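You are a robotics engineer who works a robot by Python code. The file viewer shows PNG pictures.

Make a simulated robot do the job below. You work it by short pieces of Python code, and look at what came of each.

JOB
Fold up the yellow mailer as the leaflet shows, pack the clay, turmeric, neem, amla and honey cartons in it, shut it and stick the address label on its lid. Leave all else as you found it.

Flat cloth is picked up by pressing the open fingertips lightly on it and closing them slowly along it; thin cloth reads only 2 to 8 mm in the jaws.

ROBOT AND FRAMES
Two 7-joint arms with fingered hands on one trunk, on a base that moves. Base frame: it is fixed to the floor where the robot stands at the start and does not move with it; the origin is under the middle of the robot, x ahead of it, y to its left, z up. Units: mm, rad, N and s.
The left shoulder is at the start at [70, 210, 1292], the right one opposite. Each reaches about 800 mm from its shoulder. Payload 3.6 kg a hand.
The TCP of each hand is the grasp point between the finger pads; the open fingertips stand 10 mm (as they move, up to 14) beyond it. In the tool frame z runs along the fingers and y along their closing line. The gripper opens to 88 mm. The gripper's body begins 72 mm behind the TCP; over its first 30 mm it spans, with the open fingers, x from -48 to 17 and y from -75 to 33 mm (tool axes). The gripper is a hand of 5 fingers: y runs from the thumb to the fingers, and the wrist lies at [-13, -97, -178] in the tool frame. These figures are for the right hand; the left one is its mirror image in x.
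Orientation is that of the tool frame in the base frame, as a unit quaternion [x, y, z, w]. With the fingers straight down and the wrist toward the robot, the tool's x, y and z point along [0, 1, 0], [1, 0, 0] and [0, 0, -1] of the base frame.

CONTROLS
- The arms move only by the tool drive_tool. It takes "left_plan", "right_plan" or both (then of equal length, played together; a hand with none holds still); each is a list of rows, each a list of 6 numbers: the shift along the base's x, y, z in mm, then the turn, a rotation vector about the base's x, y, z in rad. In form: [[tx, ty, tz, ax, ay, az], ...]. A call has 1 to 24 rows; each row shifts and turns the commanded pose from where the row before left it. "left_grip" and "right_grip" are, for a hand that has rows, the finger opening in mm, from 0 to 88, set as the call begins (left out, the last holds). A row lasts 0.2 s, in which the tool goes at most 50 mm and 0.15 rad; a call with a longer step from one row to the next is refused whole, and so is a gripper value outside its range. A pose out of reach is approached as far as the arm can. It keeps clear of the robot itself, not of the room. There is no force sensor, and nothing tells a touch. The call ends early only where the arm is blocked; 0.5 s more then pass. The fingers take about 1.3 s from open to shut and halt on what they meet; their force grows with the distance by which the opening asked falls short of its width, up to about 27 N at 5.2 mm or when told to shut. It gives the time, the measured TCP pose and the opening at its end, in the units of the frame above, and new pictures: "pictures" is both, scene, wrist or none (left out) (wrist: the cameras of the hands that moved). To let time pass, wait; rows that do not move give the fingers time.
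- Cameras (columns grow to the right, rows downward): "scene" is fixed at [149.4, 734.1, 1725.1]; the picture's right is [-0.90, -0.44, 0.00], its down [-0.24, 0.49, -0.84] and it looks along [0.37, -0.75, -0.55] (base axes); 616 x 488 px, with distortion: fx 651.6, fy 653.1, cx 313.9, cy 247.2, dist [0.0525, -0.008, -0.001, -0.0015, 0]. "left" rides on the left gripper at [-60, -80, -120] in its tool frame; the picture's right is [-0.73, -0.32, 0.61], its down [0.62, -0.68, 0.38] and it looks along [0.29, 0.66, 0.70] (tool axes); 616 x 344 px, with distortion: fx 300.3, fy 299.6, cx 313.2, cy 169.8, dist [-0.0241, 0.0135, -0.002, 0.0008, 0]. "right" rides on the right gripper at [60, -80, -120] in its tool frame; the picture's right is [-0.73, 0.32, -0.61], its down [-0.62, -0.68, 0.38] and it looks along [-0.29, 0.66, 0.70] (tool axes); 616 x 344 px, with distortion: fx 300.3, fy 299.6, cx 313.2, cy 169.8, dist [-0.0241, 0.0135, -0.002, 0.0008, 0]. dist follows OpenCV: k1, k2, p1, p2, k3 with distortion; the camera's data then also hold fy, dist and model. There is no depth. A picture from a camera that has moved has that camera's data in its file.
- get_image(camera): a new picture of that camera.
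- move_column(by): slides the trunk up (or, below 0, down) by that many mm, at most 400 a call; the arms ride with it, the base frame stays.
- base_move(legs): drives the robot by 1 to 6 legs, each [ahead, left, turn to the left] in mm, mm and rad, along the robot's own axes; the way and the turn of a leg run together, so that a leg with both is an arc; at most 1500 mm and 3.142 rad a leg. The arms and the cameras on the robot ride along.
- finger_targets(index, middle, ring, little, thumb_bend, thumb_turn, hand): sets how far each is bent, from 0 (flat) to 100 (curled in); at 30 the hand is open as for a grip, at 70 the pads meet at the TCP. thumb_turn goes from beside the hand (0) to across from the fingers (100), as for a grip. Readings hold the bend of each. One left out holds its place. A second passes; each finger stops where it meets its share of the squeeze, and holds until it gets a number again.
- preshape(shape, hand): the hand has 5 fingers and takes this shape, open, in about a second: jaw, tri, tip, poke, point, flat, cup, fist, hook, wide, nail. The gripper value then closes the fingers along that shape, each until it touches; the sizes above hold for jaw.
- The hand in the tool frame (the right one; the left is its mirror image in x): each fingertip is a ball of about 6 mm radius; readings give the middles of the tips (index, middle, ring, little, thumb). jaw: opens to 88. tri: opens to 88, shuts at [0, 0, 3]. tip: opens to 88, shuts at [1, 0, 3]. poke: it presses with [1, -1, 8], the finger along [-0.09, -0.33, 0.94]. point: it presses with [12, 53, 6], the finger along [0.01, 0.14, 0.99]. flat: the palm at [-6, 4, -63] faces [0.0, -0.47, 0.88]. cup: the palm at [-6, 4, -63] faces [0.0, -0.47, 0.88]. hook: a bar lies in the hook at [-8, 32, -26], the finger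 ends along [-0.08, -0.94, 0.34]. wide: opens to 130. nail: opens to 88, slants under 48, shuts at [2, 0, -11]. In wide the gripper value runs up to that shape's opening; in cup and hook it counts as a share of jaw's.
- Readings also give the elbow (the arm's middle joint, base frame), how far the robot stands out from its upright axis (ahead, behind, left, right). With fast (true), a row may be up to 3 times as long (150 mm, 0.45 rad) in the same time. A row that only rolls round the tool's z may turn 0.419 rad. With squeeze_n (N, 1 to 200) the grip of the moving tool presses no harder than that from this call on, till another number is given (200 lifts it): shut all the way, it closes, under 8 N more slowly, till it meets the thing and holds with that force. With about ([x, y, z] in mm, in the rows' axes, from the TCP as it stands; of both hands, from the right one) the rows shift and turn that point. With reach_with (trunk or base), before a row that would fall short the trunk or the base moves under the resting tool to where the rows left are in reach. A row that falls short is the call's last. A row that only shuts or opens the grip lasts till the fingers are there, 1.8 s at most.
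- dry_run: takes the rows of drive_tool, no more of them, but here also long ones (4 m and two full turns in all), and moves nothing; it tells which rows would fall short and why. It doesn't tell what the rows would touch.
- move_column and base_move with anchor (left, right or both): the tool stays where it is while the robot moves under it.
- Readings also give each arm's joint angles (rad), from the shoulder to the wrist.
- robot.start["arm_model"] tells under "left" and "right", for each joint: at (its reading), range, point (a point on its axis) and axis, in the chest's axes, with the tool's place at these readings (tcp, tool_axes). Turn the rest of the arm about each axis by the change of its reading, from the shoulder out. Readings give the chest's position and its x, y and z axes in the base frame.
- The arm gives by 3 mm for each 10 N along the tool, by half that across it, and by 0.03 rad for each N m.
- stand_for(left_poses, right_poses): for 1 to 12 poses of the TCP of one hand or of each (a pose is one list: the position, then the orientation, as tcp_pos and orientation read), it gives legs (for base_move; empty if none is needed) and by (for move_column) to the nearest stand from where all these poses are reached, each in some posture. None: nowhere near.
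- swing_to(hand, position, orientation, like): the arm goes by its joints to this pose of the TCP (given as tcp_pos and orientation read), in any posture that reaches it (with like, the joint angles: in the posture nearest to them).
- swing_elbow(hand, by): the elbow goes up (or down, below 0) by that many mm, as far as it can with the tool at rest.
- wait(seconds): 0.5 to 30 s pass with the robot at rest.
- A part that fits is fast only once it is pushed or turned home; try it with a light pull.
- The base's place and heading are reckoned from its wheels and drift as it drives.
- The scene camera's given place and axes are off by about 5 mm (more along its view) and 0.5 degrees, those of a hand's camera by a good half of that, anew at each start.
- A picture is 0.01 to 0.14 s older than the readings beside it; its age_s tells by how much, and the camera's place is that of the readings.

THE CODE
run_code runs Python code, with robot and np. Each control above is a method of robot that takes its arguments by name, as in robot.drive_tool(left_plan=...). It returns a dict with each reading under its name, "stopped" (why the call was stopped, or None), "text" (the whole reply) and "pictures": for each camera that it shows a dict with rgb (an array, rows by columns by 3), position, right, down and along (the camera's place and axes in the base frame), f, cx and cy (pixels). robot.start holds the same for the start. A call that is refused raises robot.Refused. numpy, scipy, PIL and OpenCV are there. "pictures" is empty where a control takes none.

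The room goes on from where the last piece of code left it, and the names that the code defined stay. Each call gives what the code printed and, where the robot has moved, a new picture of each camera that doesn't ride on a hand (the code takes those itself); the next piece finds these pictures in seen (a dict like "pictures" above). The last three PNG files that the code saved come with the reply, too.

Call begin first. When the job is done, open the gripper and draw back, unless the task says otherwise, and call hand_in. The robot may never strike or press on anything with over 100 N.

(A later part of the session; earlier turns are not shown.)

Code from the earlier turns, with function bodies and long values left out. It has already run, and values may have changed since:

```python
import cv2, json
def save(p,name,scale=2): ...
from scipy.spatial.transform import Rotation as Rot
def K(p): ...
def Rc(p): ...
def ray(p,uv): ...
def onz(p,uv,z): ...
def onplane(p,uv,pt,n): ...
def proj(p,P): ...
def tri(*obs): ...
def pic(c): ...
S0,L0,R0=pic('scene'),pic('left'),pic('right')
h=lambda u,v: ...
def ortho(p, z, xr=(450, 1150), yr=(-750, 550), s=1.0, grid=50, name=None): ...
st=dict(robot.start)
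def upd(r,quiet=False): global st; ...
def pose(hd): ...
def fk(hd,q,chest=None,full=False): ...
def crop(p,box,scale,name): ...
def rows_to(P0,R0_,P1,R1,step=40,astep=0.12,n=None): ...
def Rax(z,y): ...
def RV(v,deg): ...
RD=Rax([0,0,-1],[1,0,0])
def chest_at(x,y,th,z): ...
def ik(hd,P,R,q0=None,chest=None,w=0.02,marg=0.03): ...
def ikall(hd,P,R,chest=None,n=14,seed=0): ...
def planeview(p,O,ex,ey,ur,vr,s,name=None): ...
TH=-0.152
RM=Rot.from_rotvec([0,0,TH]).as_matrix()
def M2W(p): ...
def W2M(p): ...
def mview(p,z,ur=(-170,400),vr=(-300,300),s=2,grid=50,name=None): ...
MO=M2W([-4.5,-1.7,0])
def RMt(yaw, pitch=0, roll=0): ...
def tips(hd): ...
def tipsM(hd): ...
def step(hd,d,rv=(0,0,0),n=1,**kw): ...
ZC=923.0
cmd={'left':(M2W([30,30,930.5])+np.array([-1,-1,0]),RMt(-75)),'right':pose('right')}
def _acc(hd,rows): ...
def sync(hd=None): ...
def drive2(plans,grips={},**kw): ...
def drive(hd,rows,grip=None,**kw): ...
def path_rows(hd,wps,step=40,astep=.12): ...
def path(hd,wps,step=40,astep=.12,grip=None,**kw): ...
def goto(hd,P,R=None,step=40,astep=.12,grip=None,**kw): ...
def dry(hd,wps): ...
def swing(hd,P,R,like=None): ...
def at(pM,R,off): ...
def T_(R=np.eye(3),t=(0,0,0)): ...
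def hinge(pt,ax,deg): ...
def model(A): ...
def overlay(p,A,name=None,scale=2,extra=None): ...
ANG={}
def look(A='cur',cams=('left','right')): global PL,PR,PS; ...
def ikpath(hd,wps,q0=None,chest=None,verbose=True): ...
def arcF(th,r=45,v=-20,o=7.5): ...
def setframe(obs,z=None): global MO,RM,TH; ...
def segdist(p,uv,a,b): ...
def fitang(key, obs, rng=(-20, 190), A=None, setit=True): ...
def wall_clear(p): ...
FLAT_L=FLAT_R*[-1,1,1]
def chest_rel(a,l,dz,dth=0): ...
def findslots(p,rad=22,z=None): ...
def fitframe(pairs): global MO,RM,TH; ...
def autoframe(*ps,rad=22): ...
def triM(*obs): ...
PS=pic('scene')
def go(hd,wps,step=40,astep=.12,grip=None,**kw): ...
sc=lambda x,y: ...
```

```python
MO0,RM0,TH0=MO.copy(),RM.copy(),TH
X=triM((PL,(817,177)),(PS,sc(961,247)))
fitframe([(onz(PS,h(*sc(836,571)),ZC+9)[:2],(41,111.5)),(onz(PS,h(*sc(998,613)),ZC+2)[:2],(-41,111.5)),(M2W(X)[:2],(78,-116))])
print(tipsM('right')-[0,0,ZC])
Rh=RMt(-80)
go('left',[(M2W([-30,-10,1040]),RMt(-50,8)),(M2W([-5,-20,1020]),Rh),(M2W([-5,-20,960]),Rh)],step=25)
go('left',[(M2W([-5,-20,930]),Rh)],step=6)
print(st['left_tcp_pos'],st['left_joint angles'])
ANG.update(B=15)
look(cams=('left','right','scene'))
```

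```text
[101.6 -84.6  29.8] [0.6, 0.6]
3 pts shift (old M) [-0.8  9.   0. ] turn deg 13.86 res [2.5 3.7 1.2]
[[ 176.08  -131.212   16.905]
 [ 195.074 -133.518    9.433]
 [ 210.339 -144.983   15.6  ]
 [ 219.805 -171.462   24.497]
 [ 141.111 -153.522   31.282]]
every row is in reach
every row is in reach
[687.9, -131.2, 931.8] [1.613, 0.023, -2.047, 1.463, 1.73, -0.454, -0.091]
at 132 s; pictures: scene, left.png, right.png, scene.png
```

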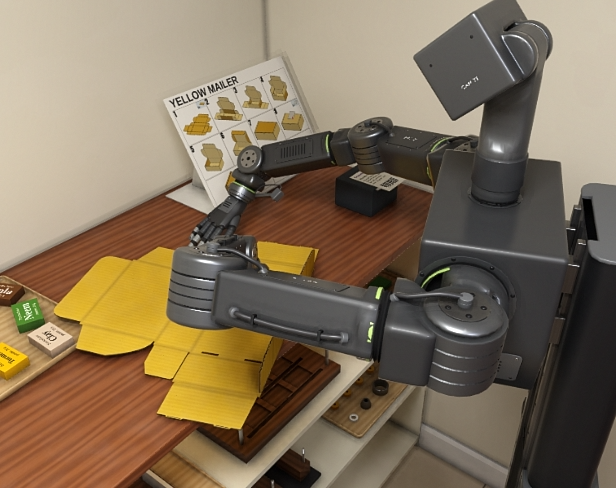

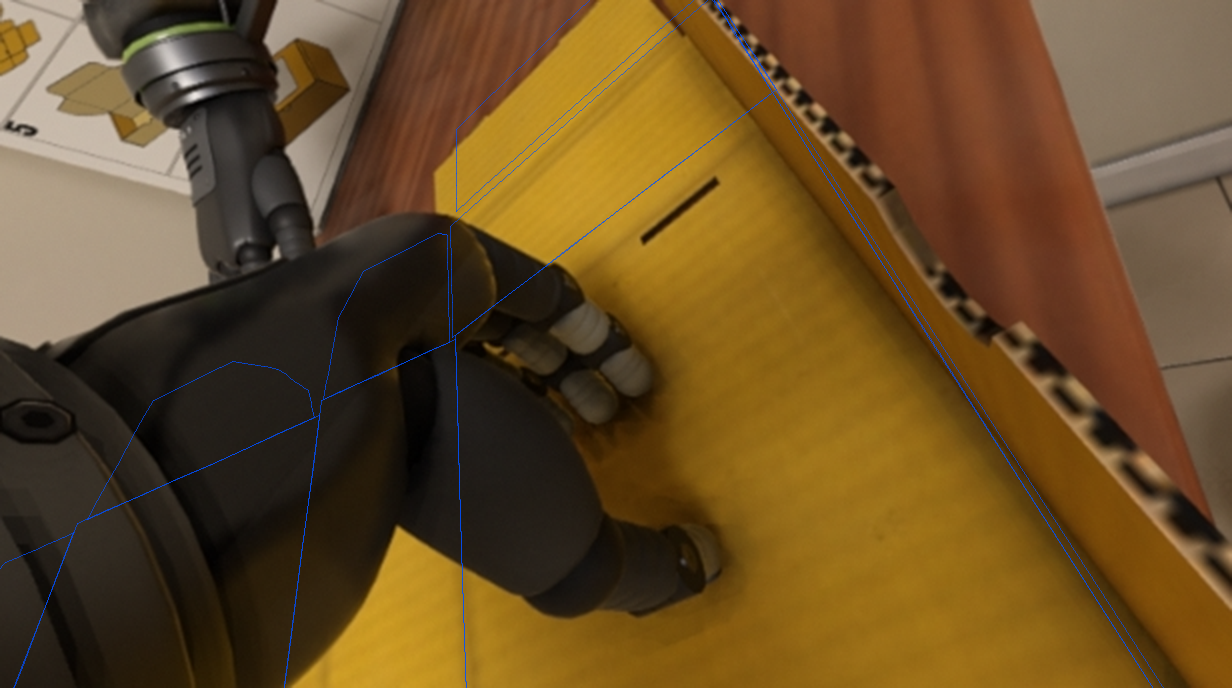

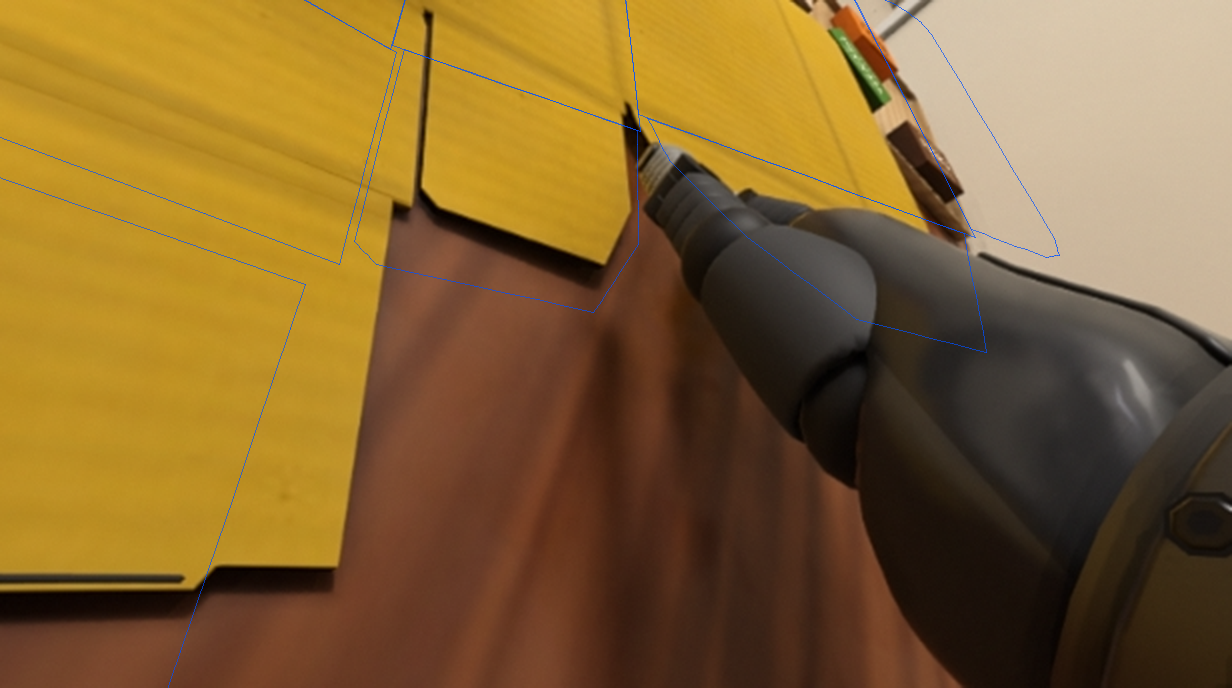

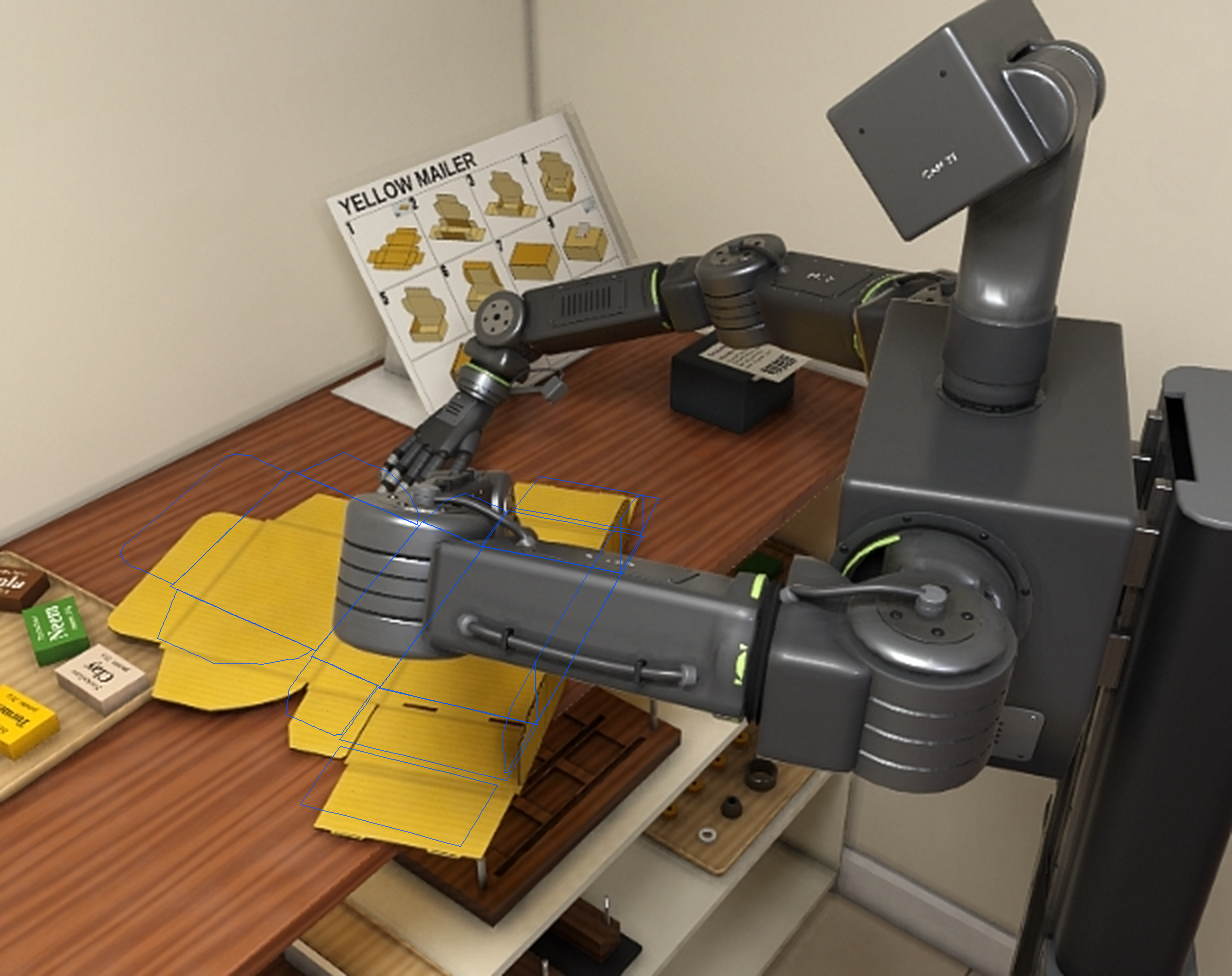

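```python
def M02W(p): return MO0+RM0@np.array(p,float)
def W2M0(p): return RM0.T@(np.array(p,float)-MO0)
def R0t(yaw,pitch=0,roll=0): return RM0@RV([0,0,1],yaw)@RV([1,0,0],roll)@RV([0,1,0],-pitch)@RD
P,R=cmd['right']
go('right',[(P+RM0@[-10,-25,25],R),(M02W([40,-250,1060]),R0t(50,5)),(M02W([-10,-260,1120]),R0t(25,0))])
ANG.update(B=0)
look(cams=('left','right','scene'))
autoframe(PL,PR,PS,rad=34)
look(cams=('right','scene'))
print('centre M0',W2M0(MO),'yaw',np.degrees(TH-TH0),wall_clear(st['right_elbow']))
OBS={'tray':[(200,210),(500,194),(510,560),(205,560)],
 'leaflet':[W2M0([944,-385,0])[:2],W2M0([859,-802,0])[:2],W2M0([1050,-840,0])[:2],W2M0([1135,-423,0])[:2]],
 'disp':[W2M0(onz(S0,h(*q),921))[:2] for q in[(671,404),(741,432),(793,402)]]}
print(OBS)
print('edge',W2M0([463.3,-722.6,0]),W2M0([628.4,82.4,0]),W2M0([675.2,317,0]))
```

```text
every row is in reach
3 pts shift (old M) [12.2 17.   0. ] turn deg 3.97 res [28.2 13.1 15.3]
centre M0 [ 6.958 28.407  0.   ] yaw 17.82866576685965 144.99400000000006
{'tray': [(200, 210), (500, 194), (510, 560), (205, 560)], 'leaflet': [array([ 281.448, -236.065]), array([ 243.083, -659.907]), array([ 437.114, -676.552]), array([ 475.479, -252.71 ])], 'disp': [array([  92.995, -462.452]), array([ -14.948, -447.847]), array([ -35.276, -549.286])]}
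edge [-158.97  -624.753    0.   ] [-83.904 193.568   0.   ] [-63.335 431.904   0.   ]
at 135 s; pictures: scene, left.png, right.png, scene.png
```

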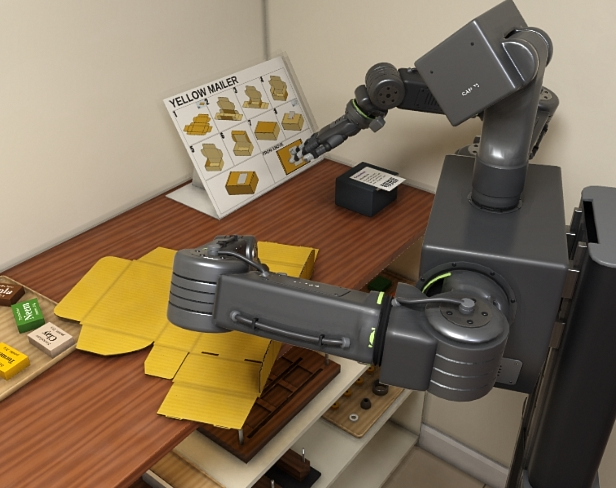

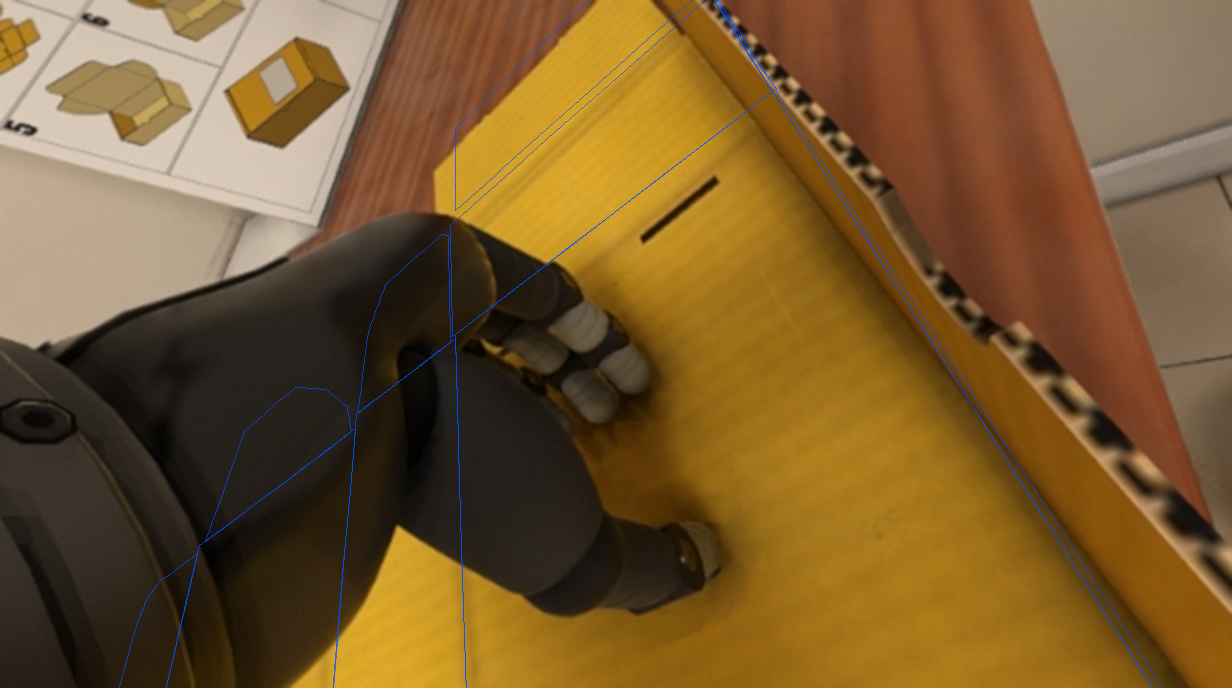

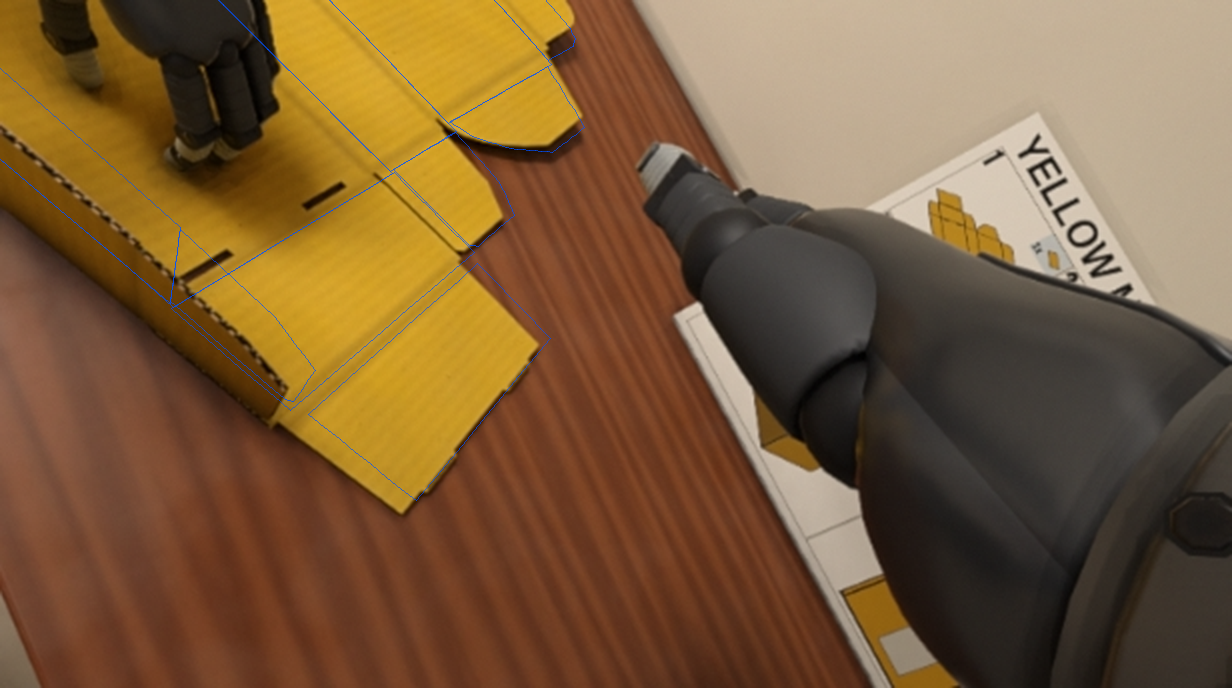

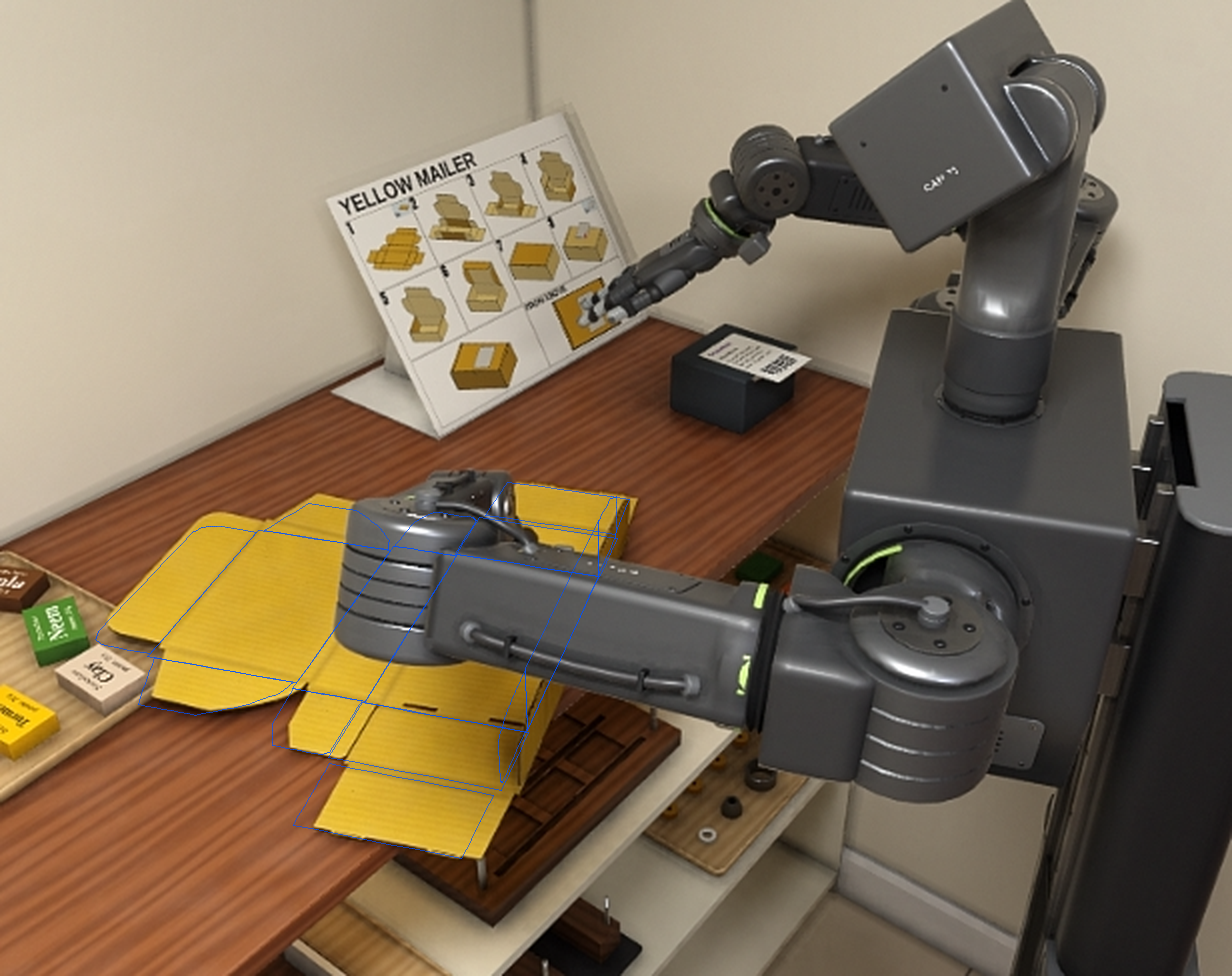

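```python
setframe([(PR,(304,208),(25,-111.5)),(PR,(345,184),(57,-111.5)),(PR,(230,253),(-25,-111.5)),(PS,(420,708),(41,111.5)),(PS,(505,721),(-41,111.5)),(PL,(680,210),(-41,-111.5))],z=ZC)
triM((PR,(581,118)),(PS,(318,494)))
triM((PR,(546,42)),(PS,(276,519)))
crop(PR,(200,0,320,110),8,'a.png')
print('centre M0',W2M0(MO),'yaw',np.degrees(TH-TH0))
```

```text
shift (old M) [-13.9   1.    0. ] turn deg 0.6 res [1.2 1.  0.9 0.9 2.7 0.9]
[ 267.  -168.    16.6] [0.9, 0.9]
[ 284.9 -103.6   26.1] [2.1, 2.1]
centre M0 [-6.608 25.051  0.   ] yaw 18.423717188163863
at 135 s; pictures: a.png
```

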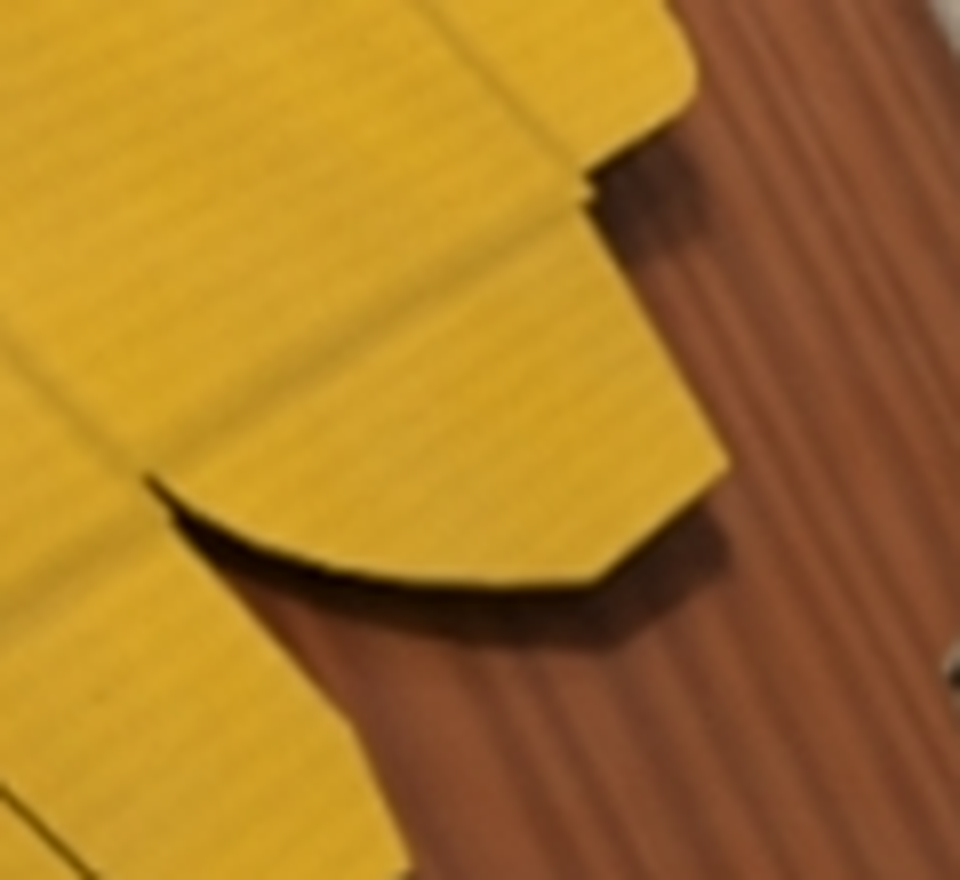

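```python
OBS['disp'].append(OBS['disp'][0]+OBS['disp'][2]-OBS['disp'][1])
def clearance(c,yaw,A=None):
    R=RV([0,0,1],yaw)[:2,:2];pts=[]
    for n,pl in model(ANG if A is None else A).items():
        for i in range(len(pl)): pts+=list(np.linspace(pl[i],pl[(i+1)%len(pl)],12)[:,:2])
    pts=np.array(pts)@R.T+c
    return {k:round(-max(cv2.pointPolygonTest(np.array(v,np.float32),(float(x),float(y)),True) for x,y in pts)) for k,v in OBS.items()}
for c,y in[((-7,25),18),((-12,15),5),((-20,15),-10),((-20,20),-20),((-20,20),-30),((-20,20),-40),((-20,20),-50),((-20,15),-60),((-20,10),-75),((-15,10),-90)]:
    print(c,y,clearance(np.array(c),y))
print(W2M(cmd['left'][0]),tipsM('left'))
```

```text
(-7, 25) 18 {'tray': -26, 'leaflet': 141, 'disp': 199}
(-12, 15) 5 {'tray': 1, 'leaflet': 107, 'disp': 195}
(-20, 15) -10 {'tray': 65, 'leaflet': 73, 'disp': 189}
(-20, 20) -20 {'tray': 62, 'leaflet': 40, 'disp': 195}
(-20, 20) -30 {'tray': 25, 'leaflet': 23, 'disp': 204}
(-20, 20) -40 {'tray': 21, 'leaflet': 30, 'disp': 175}
(-20, 20) -50 {'tray': 25, 'leaflet': 24, 'disp': 150}
(-20, 15) -60 {'tray': 22, 'leaflet': 35, 'disp': 112}
(-20, 10) -75 {'tray': 61, 'leaflet': 73, 'disp': 82}
(-15, 10) -90 {'tray': 124, 'leaflet': 125, 'disp': 92}
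[ -6.144 -36.64  930.   ] [[ -8.363 -63.182 928.352]
 [  4.576 -60.877 929.297]
 [ 18.624 -60.875 932.352]
 [ 32.472 -61.173 943.006]
 [ -8.792  -9.79  930.031]]
at 135 s; pictures: none, as the robot has not moved
```

```python
def drag(hd,steps,mm=10,ang=0.05):
    global MO,RM,TH
    P,R=cmd[hd];pl=RM.T@(P-MO);Rl=RM.T@R;wps=[];c0=W2M0(MO)[:2];y0=np.degrees(TH-TH0)
    for c,y in steps:
        n=max(1,int(np.ceil(abs(y-y0)/10)))
        for a in np.arange(1,n+1)/n:
            th=TH0+np.radians(y0+(y-y0)*a);Rm=Rot.from_rotvec([0,0,th]).as_matrix();o=M02W(np.r_[c0+(np.array(c)-c0)*a,0])
            wps.append((o+Rm@pl,Rm@Rl))
        c0,y0=np.array(c,float),y
    go(hd,wps,step=mm,astep=ang)
    MO,RM,TH=o,Rm,th
def where(): print('centre M0',W2M0(MO)[:2].round(1),'yaw',round(np.degrees(TH-TH0),1))
drag('left',[((-12,15),5),((-18,15),-15)])
look(cams=('left','right','scene'))
autoframe(PL,PR,rad=25);where()
print(st['left_tcp_pos'],st['left_joint angles'])
```

```text
every row is in reach
too few [(array([  56. , -121.8]), (41, -111.5))]
centre M0 [-18.  15.] yaw -15.0
[655.9, -135.5, 931.4] [1.415, 0.033, -1.773, 1.323, 2.004, -0.883, -0.967]
at 138 s; pictures: scene, left.png, right.png, scene.png
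```

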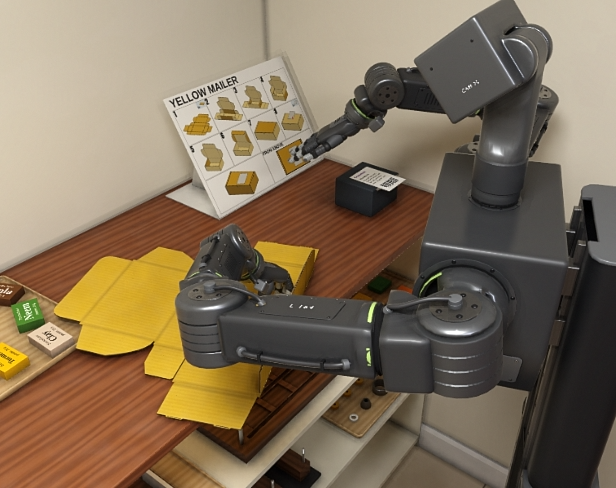

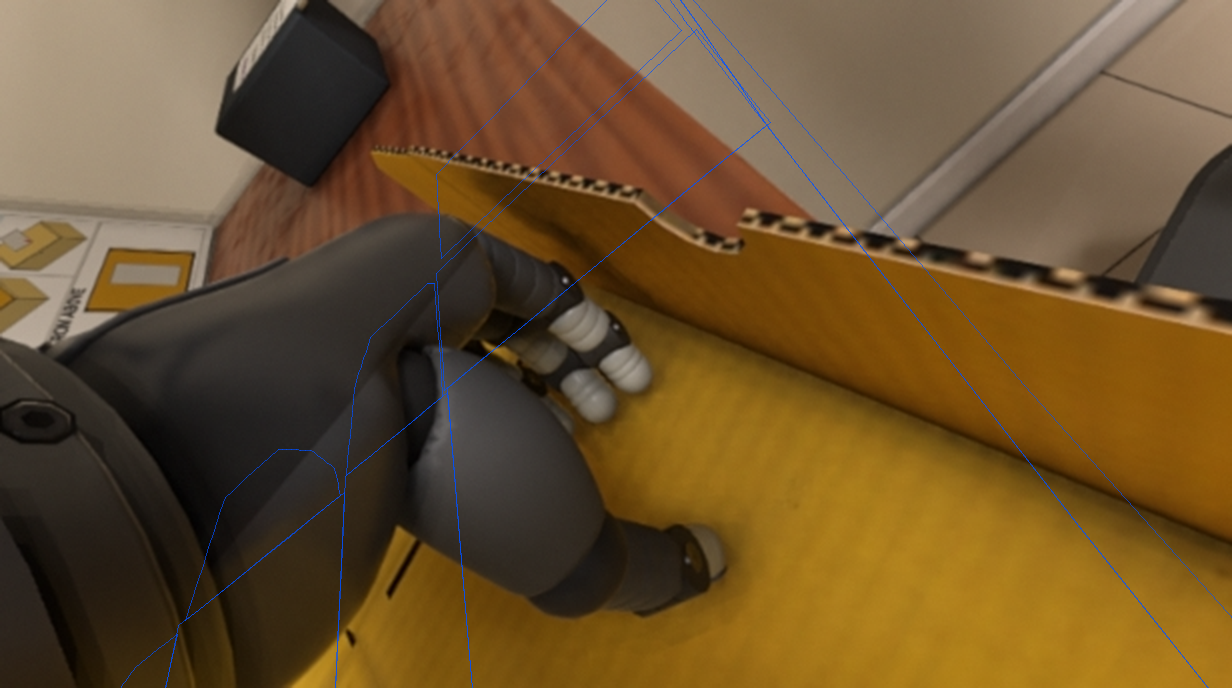

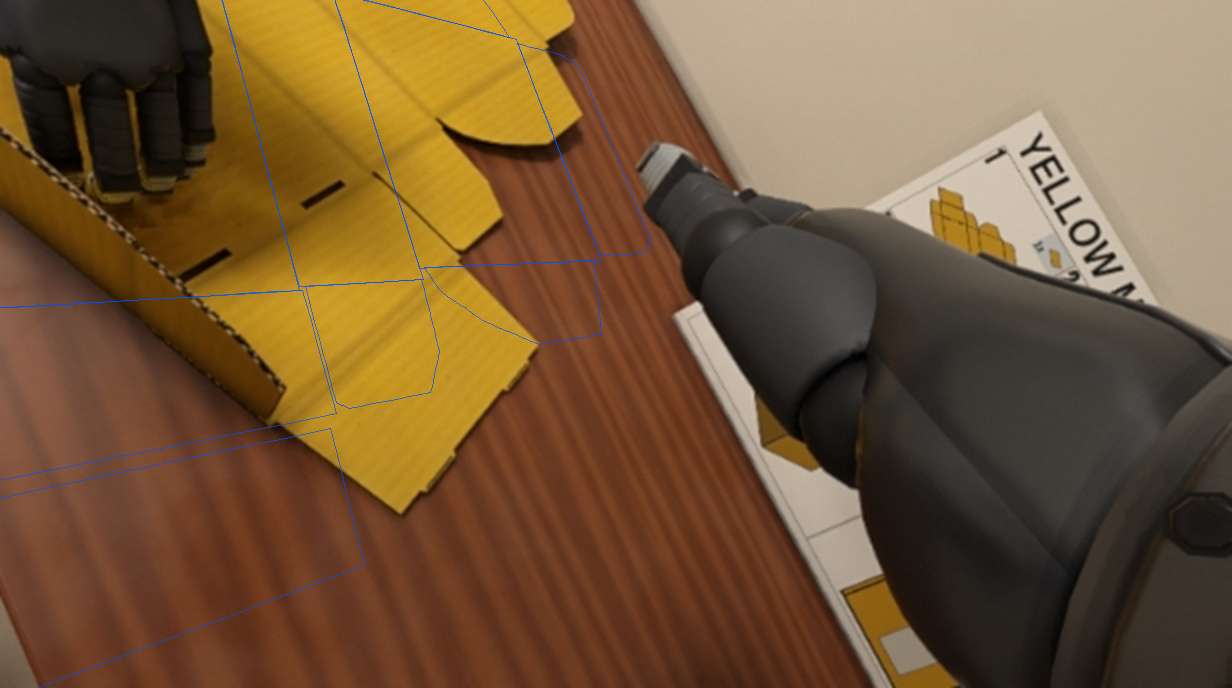

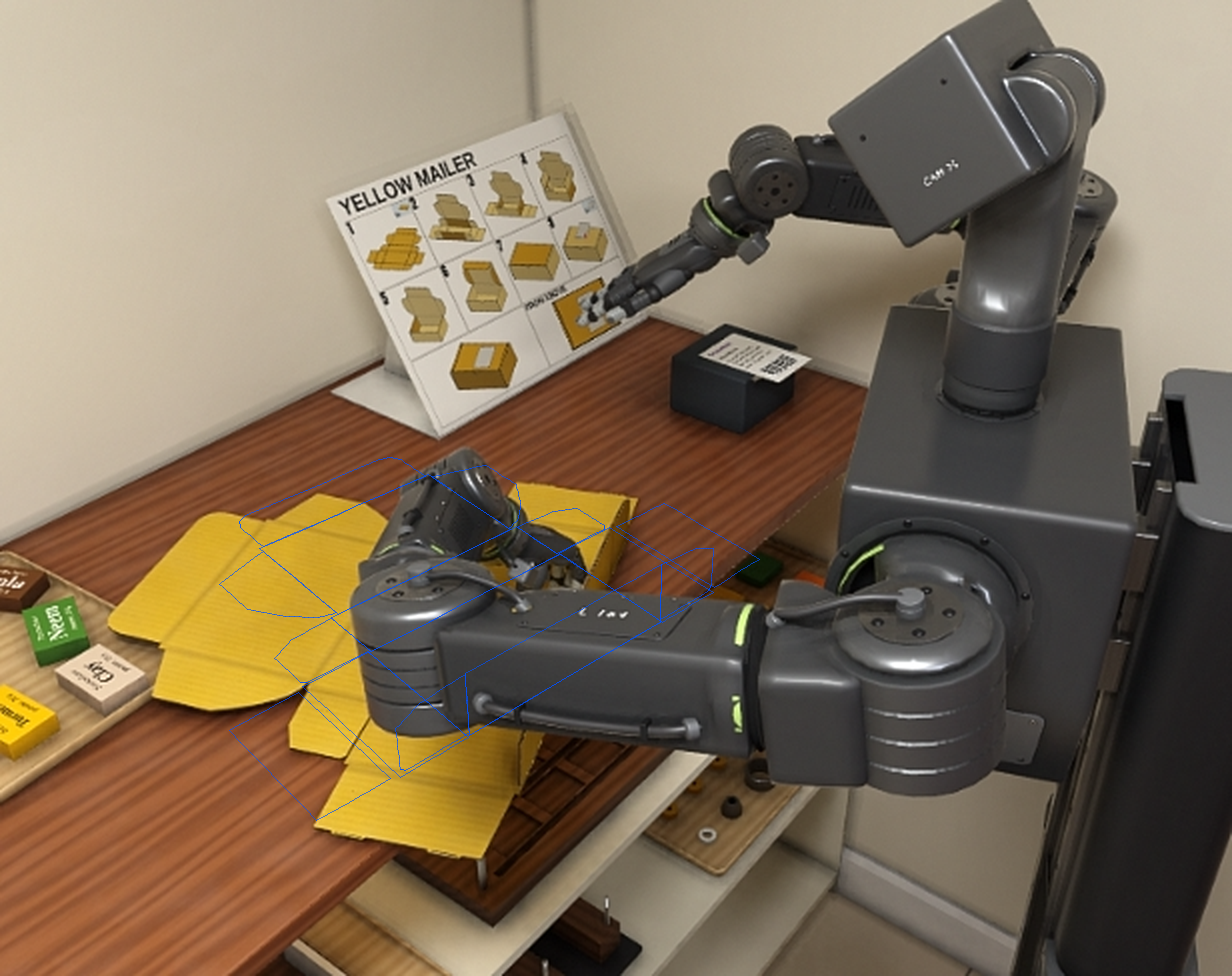

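```python
def setM(c,y):
    global MO,RM,TH
    MO=M02W(np.r_[c,0]);TH=TH0+np.radians(y);RM=Rot.from_rotvec([0,0,TH]).as_matrix()
setM((-6.6,25.05),18.42)
P,R=cmd['left']
go('left',[(P+[0,0,110],R),(M02W([0,200,1120]),R0t(-30,5))],step=25)
look(cams=('left','right','scene'))
autoframe(PL,PR,rad=14);where()
upd(robot.preshape(shape='poke',hand='right'));upd(robot.preshape(shape='flat',hand='left'))
upd(robot.wait(seconds=0.5))
print(st['right_fingertips'],st['left_fingertips'])
```

```text
every row is in reach
4 pts shift (old M) [-1.7 -1.5  0. ] turn deg 0.34 res [0.5 1.4 0.3 2.1]
centre M0 [-7.8 23.1] yaw 18.8
[[1.9, 0.9, 2.3], [-7.8, -2.6, -40.3], [-21.5, -6.6, -46.7], [-30.6, -7.3, -52.5], [5.6, -2.9, -33.8]] [[-10.4, 80.0, -21.2], [8.8, 88.1, -16.9], [27.0, 80.2, -20.5], [46.0, 63.2, -29.8], [-34.7, 47.8, -39.0]]
at 144 s; pictures: scene, left.png, right.png, scene.png
```

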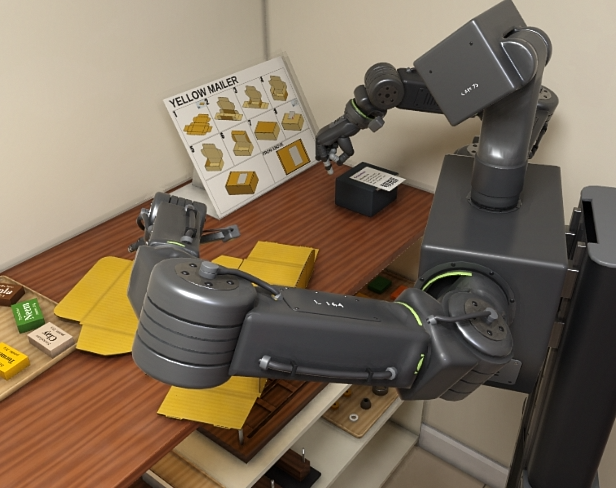

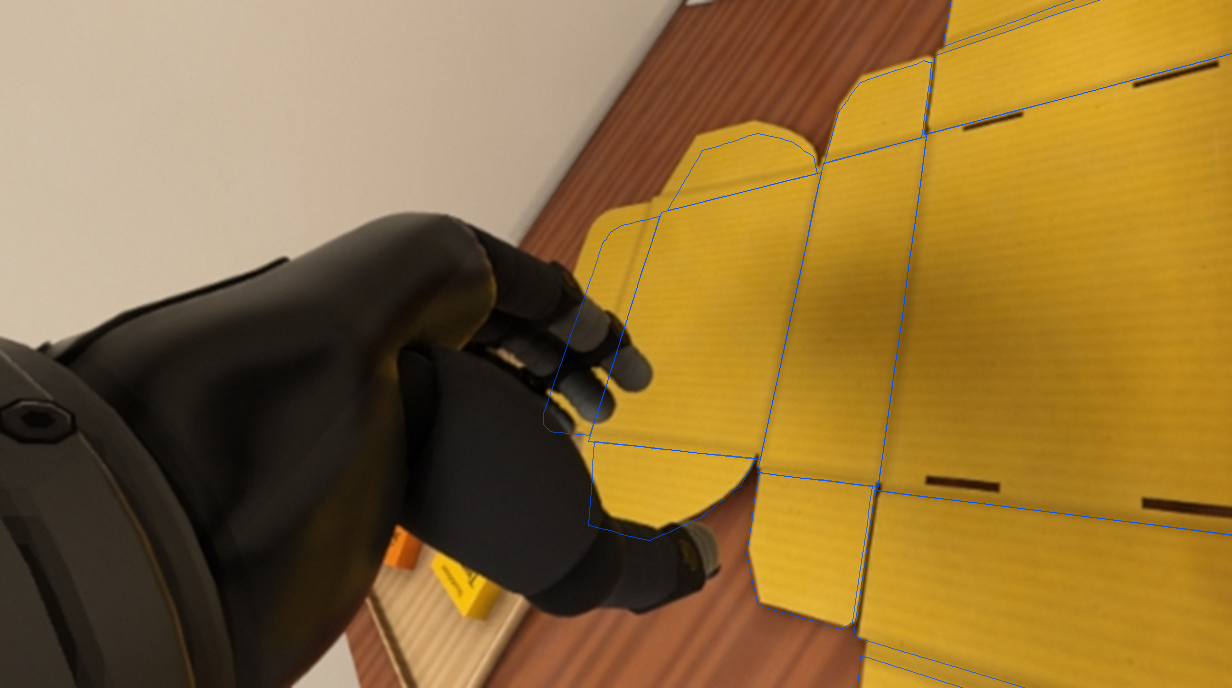

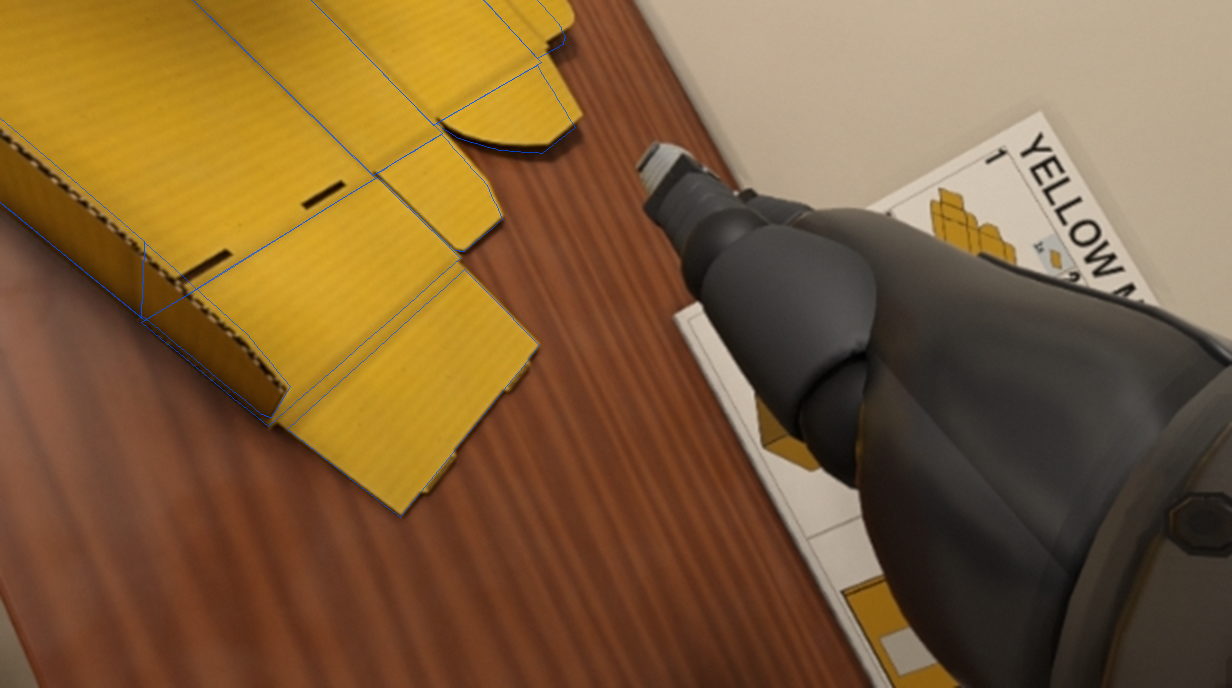

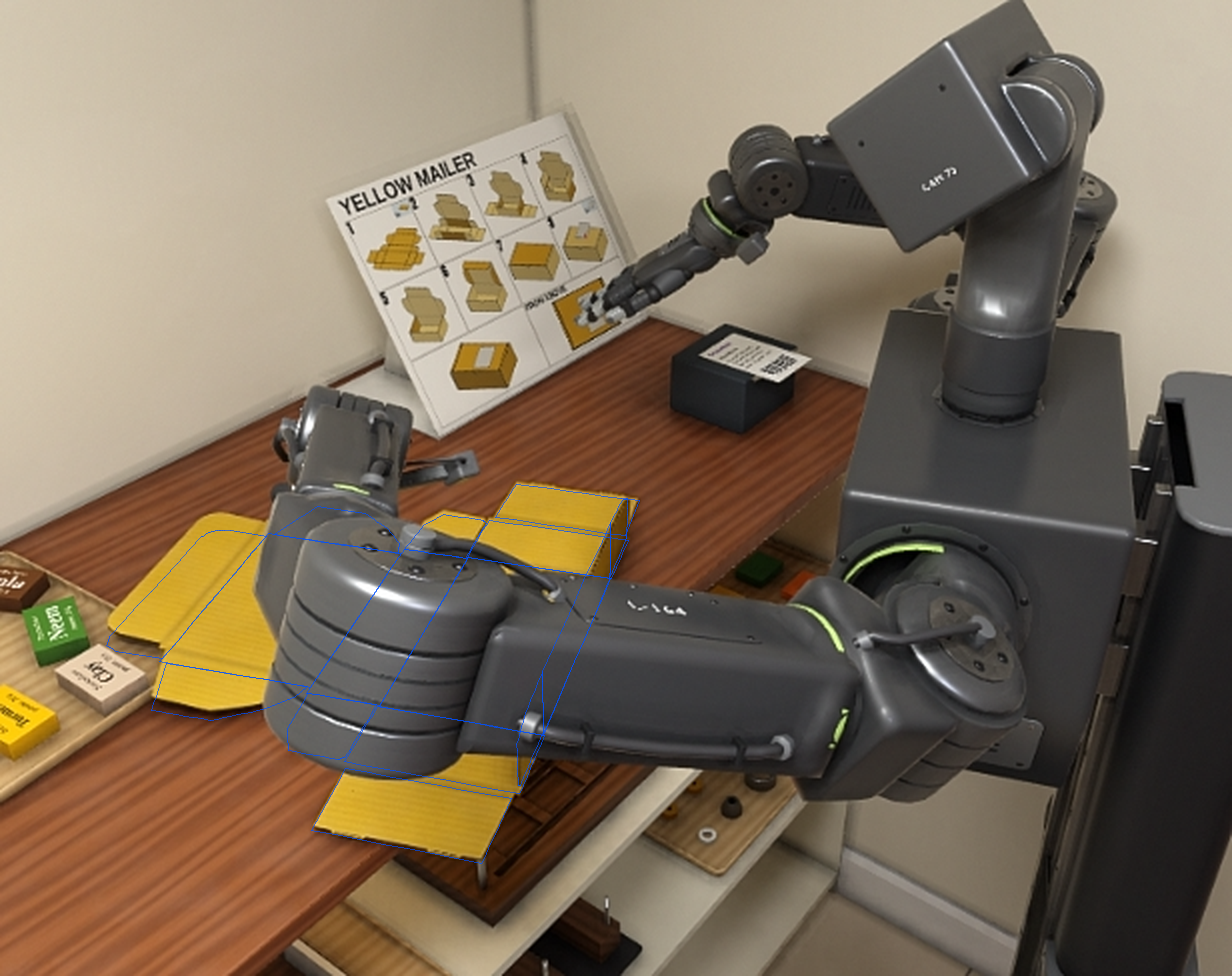

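```python
POKE_R=np.array([1.9,0.9,2.3]);POKE_L=POKE_R*[-1,1,1]
def support(R,offs,n_world):
    # index of the tip that leads along -n
    d=(np.array(offs)@R.T)@n_world;return int(np.argmin(d)),d
PIV=np.array([-6,10.])
Rpv=R0t(75,0)
go('right',[(M02W([-10,-120,1080]),R0t(55)),at(np.r_[PIV,1020],Rpv,POKE_R),at(np.r_[PIV,945],Rpv,POKE_R)],step=30)
go('right',[at(np.r_[PIV,926.5],Rpv,POKE_R)],step=6)
print(tipsM('right')[0],st['right_joint angles'])
PIVW=M2W(np.r_[PIV,0])
def frame_at(y):
    th=TH0+np.radians(y);Rm=Rot.from_rotvec([0,0,th]).as_matrix();return PIVW-Rm@np.r_[PIV,0],Rm,th
def push_wp(y,gap=0,hz=45):
    o,Rm,th=frame_at(y);R=R0t(np.interp(y,[-90,19],[-110,-25]),0)
    k,d=support(R,FLAT_L[:4],-Rm[:,0])
    ref=FLAT_L[2];du=d[2]-d[k]
    return (o+Rm@np.array([-77-1.5-6-gap-du,85,ZC+hz])-R@ref,R)
y0=np.degrees(TH-TH0)
wps=[(push_wp(y0,20,130)),push_wp(y0,20)]+[push_wp(y) for y in np.arange(y0,-90,-12)]
ikpath('left',wps);dry('left',wps)
for y in(0,-20,-35,-50,-65,-88):
    o,Rm,th=frame_at(y);print(y,W2M0(o)[:2].round(),clearance(W2M0(o)[:2],y))
```

```text
every row is in reach
every row is in reach
right off cmd by (M) [-0.8  1.1  4.2] 0.004
[ -7.785  10.418 930.601] [1.201, 0.977, -1.574, 2.051, 1.159, -0.747, 0.131]
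[ 1.84  0.29 -1.87  2.48  1.   -1.22  1.61] err 26.5 0.119 elbowM [ -77.  403. 1313.] wristM [-213.  162. 1219.]
[ 1.58  0.28 -2.13  2.48  0.49 -1.28  1.74] err 13.4 0.039 elbowM [ -69.  402. 1231.] wristM [-232.  184. 1123.]
[ 1.61  0.34 -2.14  2.48  0.46 -1.23  1.72] err 4.6 0.013 elbowM [ -72.  419. 1239.] wristM [-220.  194. 1125.]
[ 1.73  0.51 -2.25  2.48  0.41 -0.94  1.53] err 0.1 0.0 elbowM [ -90.  472. 1267.] wristM [-186.  234. 1126.]
[ 1.87  0.58 -2.38  2.4   0.45 -0.61  1.34] err 0.0 0.0 elbowM [-106.  494. 1301.] wristM [-143.  263. 1126.]
[ 2.01  0.54 -2.54  2.26  0.48 -0.28  1.21] err 0.0 0.0 elbowM [-112.  486. 1336.] wristM [ -95.  283. 1126.]
[ 1.84  0.7  -2.31  2.08  1.57 -0.34 -0.13] err 0.0 0.0 elbowM [-121.  523. 1290.] wristM [ -45.  293. 1126.]
[ 1.65  0.73 -2.06  1.88  1.94 -0.58 -0.71] err 0.0 0.0 elbowM [-120.  528. 1249.] wristM [   7.  295. 1126.]
[ 1.55  0.65 -1.92  1.64  2.12 -0.79 -1.04] err 0.0 0.0 elbowM [-107.  507. 1228.] wristM [  57.  287. 1126.]
[ 1.5   0.52 -1.83  1.38  2.22 -0.99 -1.3 ] err 0.0 0.0 elbowM [ -90.  470. 1214.] wristM [ 106.  270. 1126.]
[ 1.46  0.34 -1.78  1.06  2.27 -1.2  -1.53] err 0.0 0.0 elbowM [ -74.  417. 1202.] wristM [ 150.  245. 1126.]
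[ 1.52  0.03 -2.14  0.58  2.69 -1.38 -1.9 ] err 0.1 0.001 elbowM [ -67.  327. 1212.] wristM [ 188.  212. 1126.]
left hand would fall short: row 1, 2, 3, 4 (row 1: joint 4 at its end (1 is at the shoulder); short by 82.0 mm and 0.035 rad; another posture of the arm reaches the last pose; with reach_with the robot looks for a place from which the rows are in reach)
0 [-11.  21.] {'tray': 17, 'leaflet': 90, 'disp': 203}
-20 [-14.  19.] {'tray': 56, 'leaflet': 39, 'disp': 194}
-35 [-17.  19.] {'tray': 16, 'leaflet': 25, 'disp': 187}
-50 [-20.  20.] {'tray': 25, 'leaflet': 24, 'disp': 149}
-65 [-23.  21.] {'tray': 17, 'leaflet': 60, 'disp': 107}
-88 [-26.  24.] {'tray': 102, 'leaflet': 128, 'disp': 106}
at 149 s; pictures: scene
```

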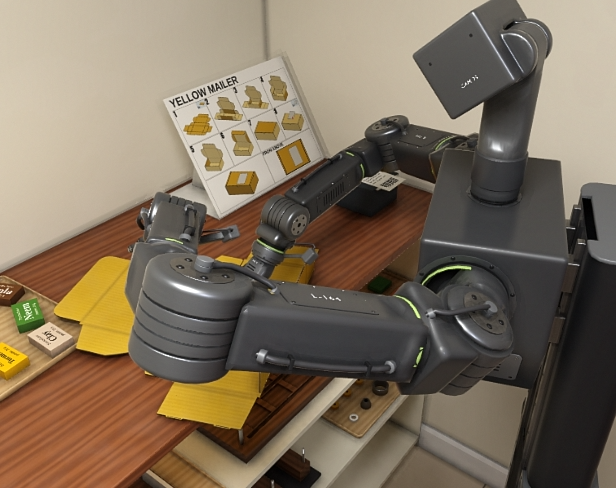

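```python
def push_wp(y,gap=0,hz=45):
    o,Rm,th=frame_at(y);R=R0t(np.interp(y,[-90,19],[-95,-25]),np.interp(y,[-30,19],[-8,-22]))
    k,d=support(R,FLAT_L[:4],-Rm[:,0])
    ref=FLAT_L[2];du=d[2]-d[k]
    return (o+Rm@np.array([-77-1.5-6-gap-du,85,ZC+hz])-R@ref,R)
wps=[(push_wp(y0,18,110)),push_wp(y0,18)]+[push_wp(y) for y in np.arange(y0,-90,-12)]
ikpath('left',wps)
if dry('left',wps):
    go('left',wps[:2],step=25)
    go('left',[push_wp(y) for y in np.arange(y0,-16,-5)],step=10)
    MO,RM,TH=frame_at(np.arange(y0,-16,-5)[-1])
    look(cams=('left','right','scene'));where()
```

```text
[ 2.17  0.21 -2.    2.4   1.5  -0.91  1.44] err 0.0 0.0 elbowM [-112.  381. 1405.] wristM [-193.  148. 1246.]
[ 1.99  0.14 -2.12  2.38  1.21 -0.92  1.6 ] err 0.0 0.0 elbowM [ -85.  359. 1354.] wristM [-193.  148. 1181.]
[ 2.    0.16 -2.14  2.33  1.24 -0.89  1.52] err 0.0 0.0 elbowM [ -86.  367. 1355.] wristM [-175.  148. 1181.]
[ 2.02  0.28 -2.24  2.35  1.12 -0.79  1.34] err 0.0 0.0 elbowM [ -91.  406. 1355.] wristM [-154.  184. 1175.]
[ 2.04  0.38 -2.34  2.33  1.06 -0.64  1.13] err 0.0 0.0 elbowM [-100.  437. 1356.] wristM [-128.  216. 1167.]
[ 2.09  0.42 -2.46  2.26  1.08 -0.44  0.89] err 0.0 0.0 elbowM [-108.  451. 1364.] wristM [ -96.  243. 1159.]
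[ 2.09  0.43 -2.54  2.14  1.36 -0.25  0.43] err 0.0 0.0 elbowM [-110.  457. 1364.] wristM [ -58.  264. 1150.]
[ 1.91  0.58 -2.3   1.98  1.78 -0.47 -0.25] err 0.0 0.0 elbowM [-108.  493. 1312.] wristM [ -16.  268. 1149.]
[ 1.78  0.58 -2.15  1.79  1.97 -0.64 -0.62] err 0.0 0.0 elbowM [-101.  491. 1282.] wristM [  26.  263. 1149.]
[ 1.69  0.53 -2.04  1.6   2.09 -0.79 -0.89] err 0.0 0.0 elbowM [ -90.  474. 1262.] wristM [  66.  254. 1149.]
[ 1.62  0.43 -1.96  1.38  2.17 -0.95 -1.12] err 0.0 0.0 elbowM [ -79.  444. 1245.] wristM [ 104.  237. 1149.]
[ 1.56  0.3  -1.9   1.12  2.23 -1.1  -1.33] err 0.0 0.0 elbowM [ -69.  404. 1231.] wristM [ 138.  215. 1149.]
every row is in reach
every row is in reach
every row is in reach
centre M0 [-12.7  19.7] yaw -11.2
at 156 s; pictures: scene, left.png, right.png, scene.png
```

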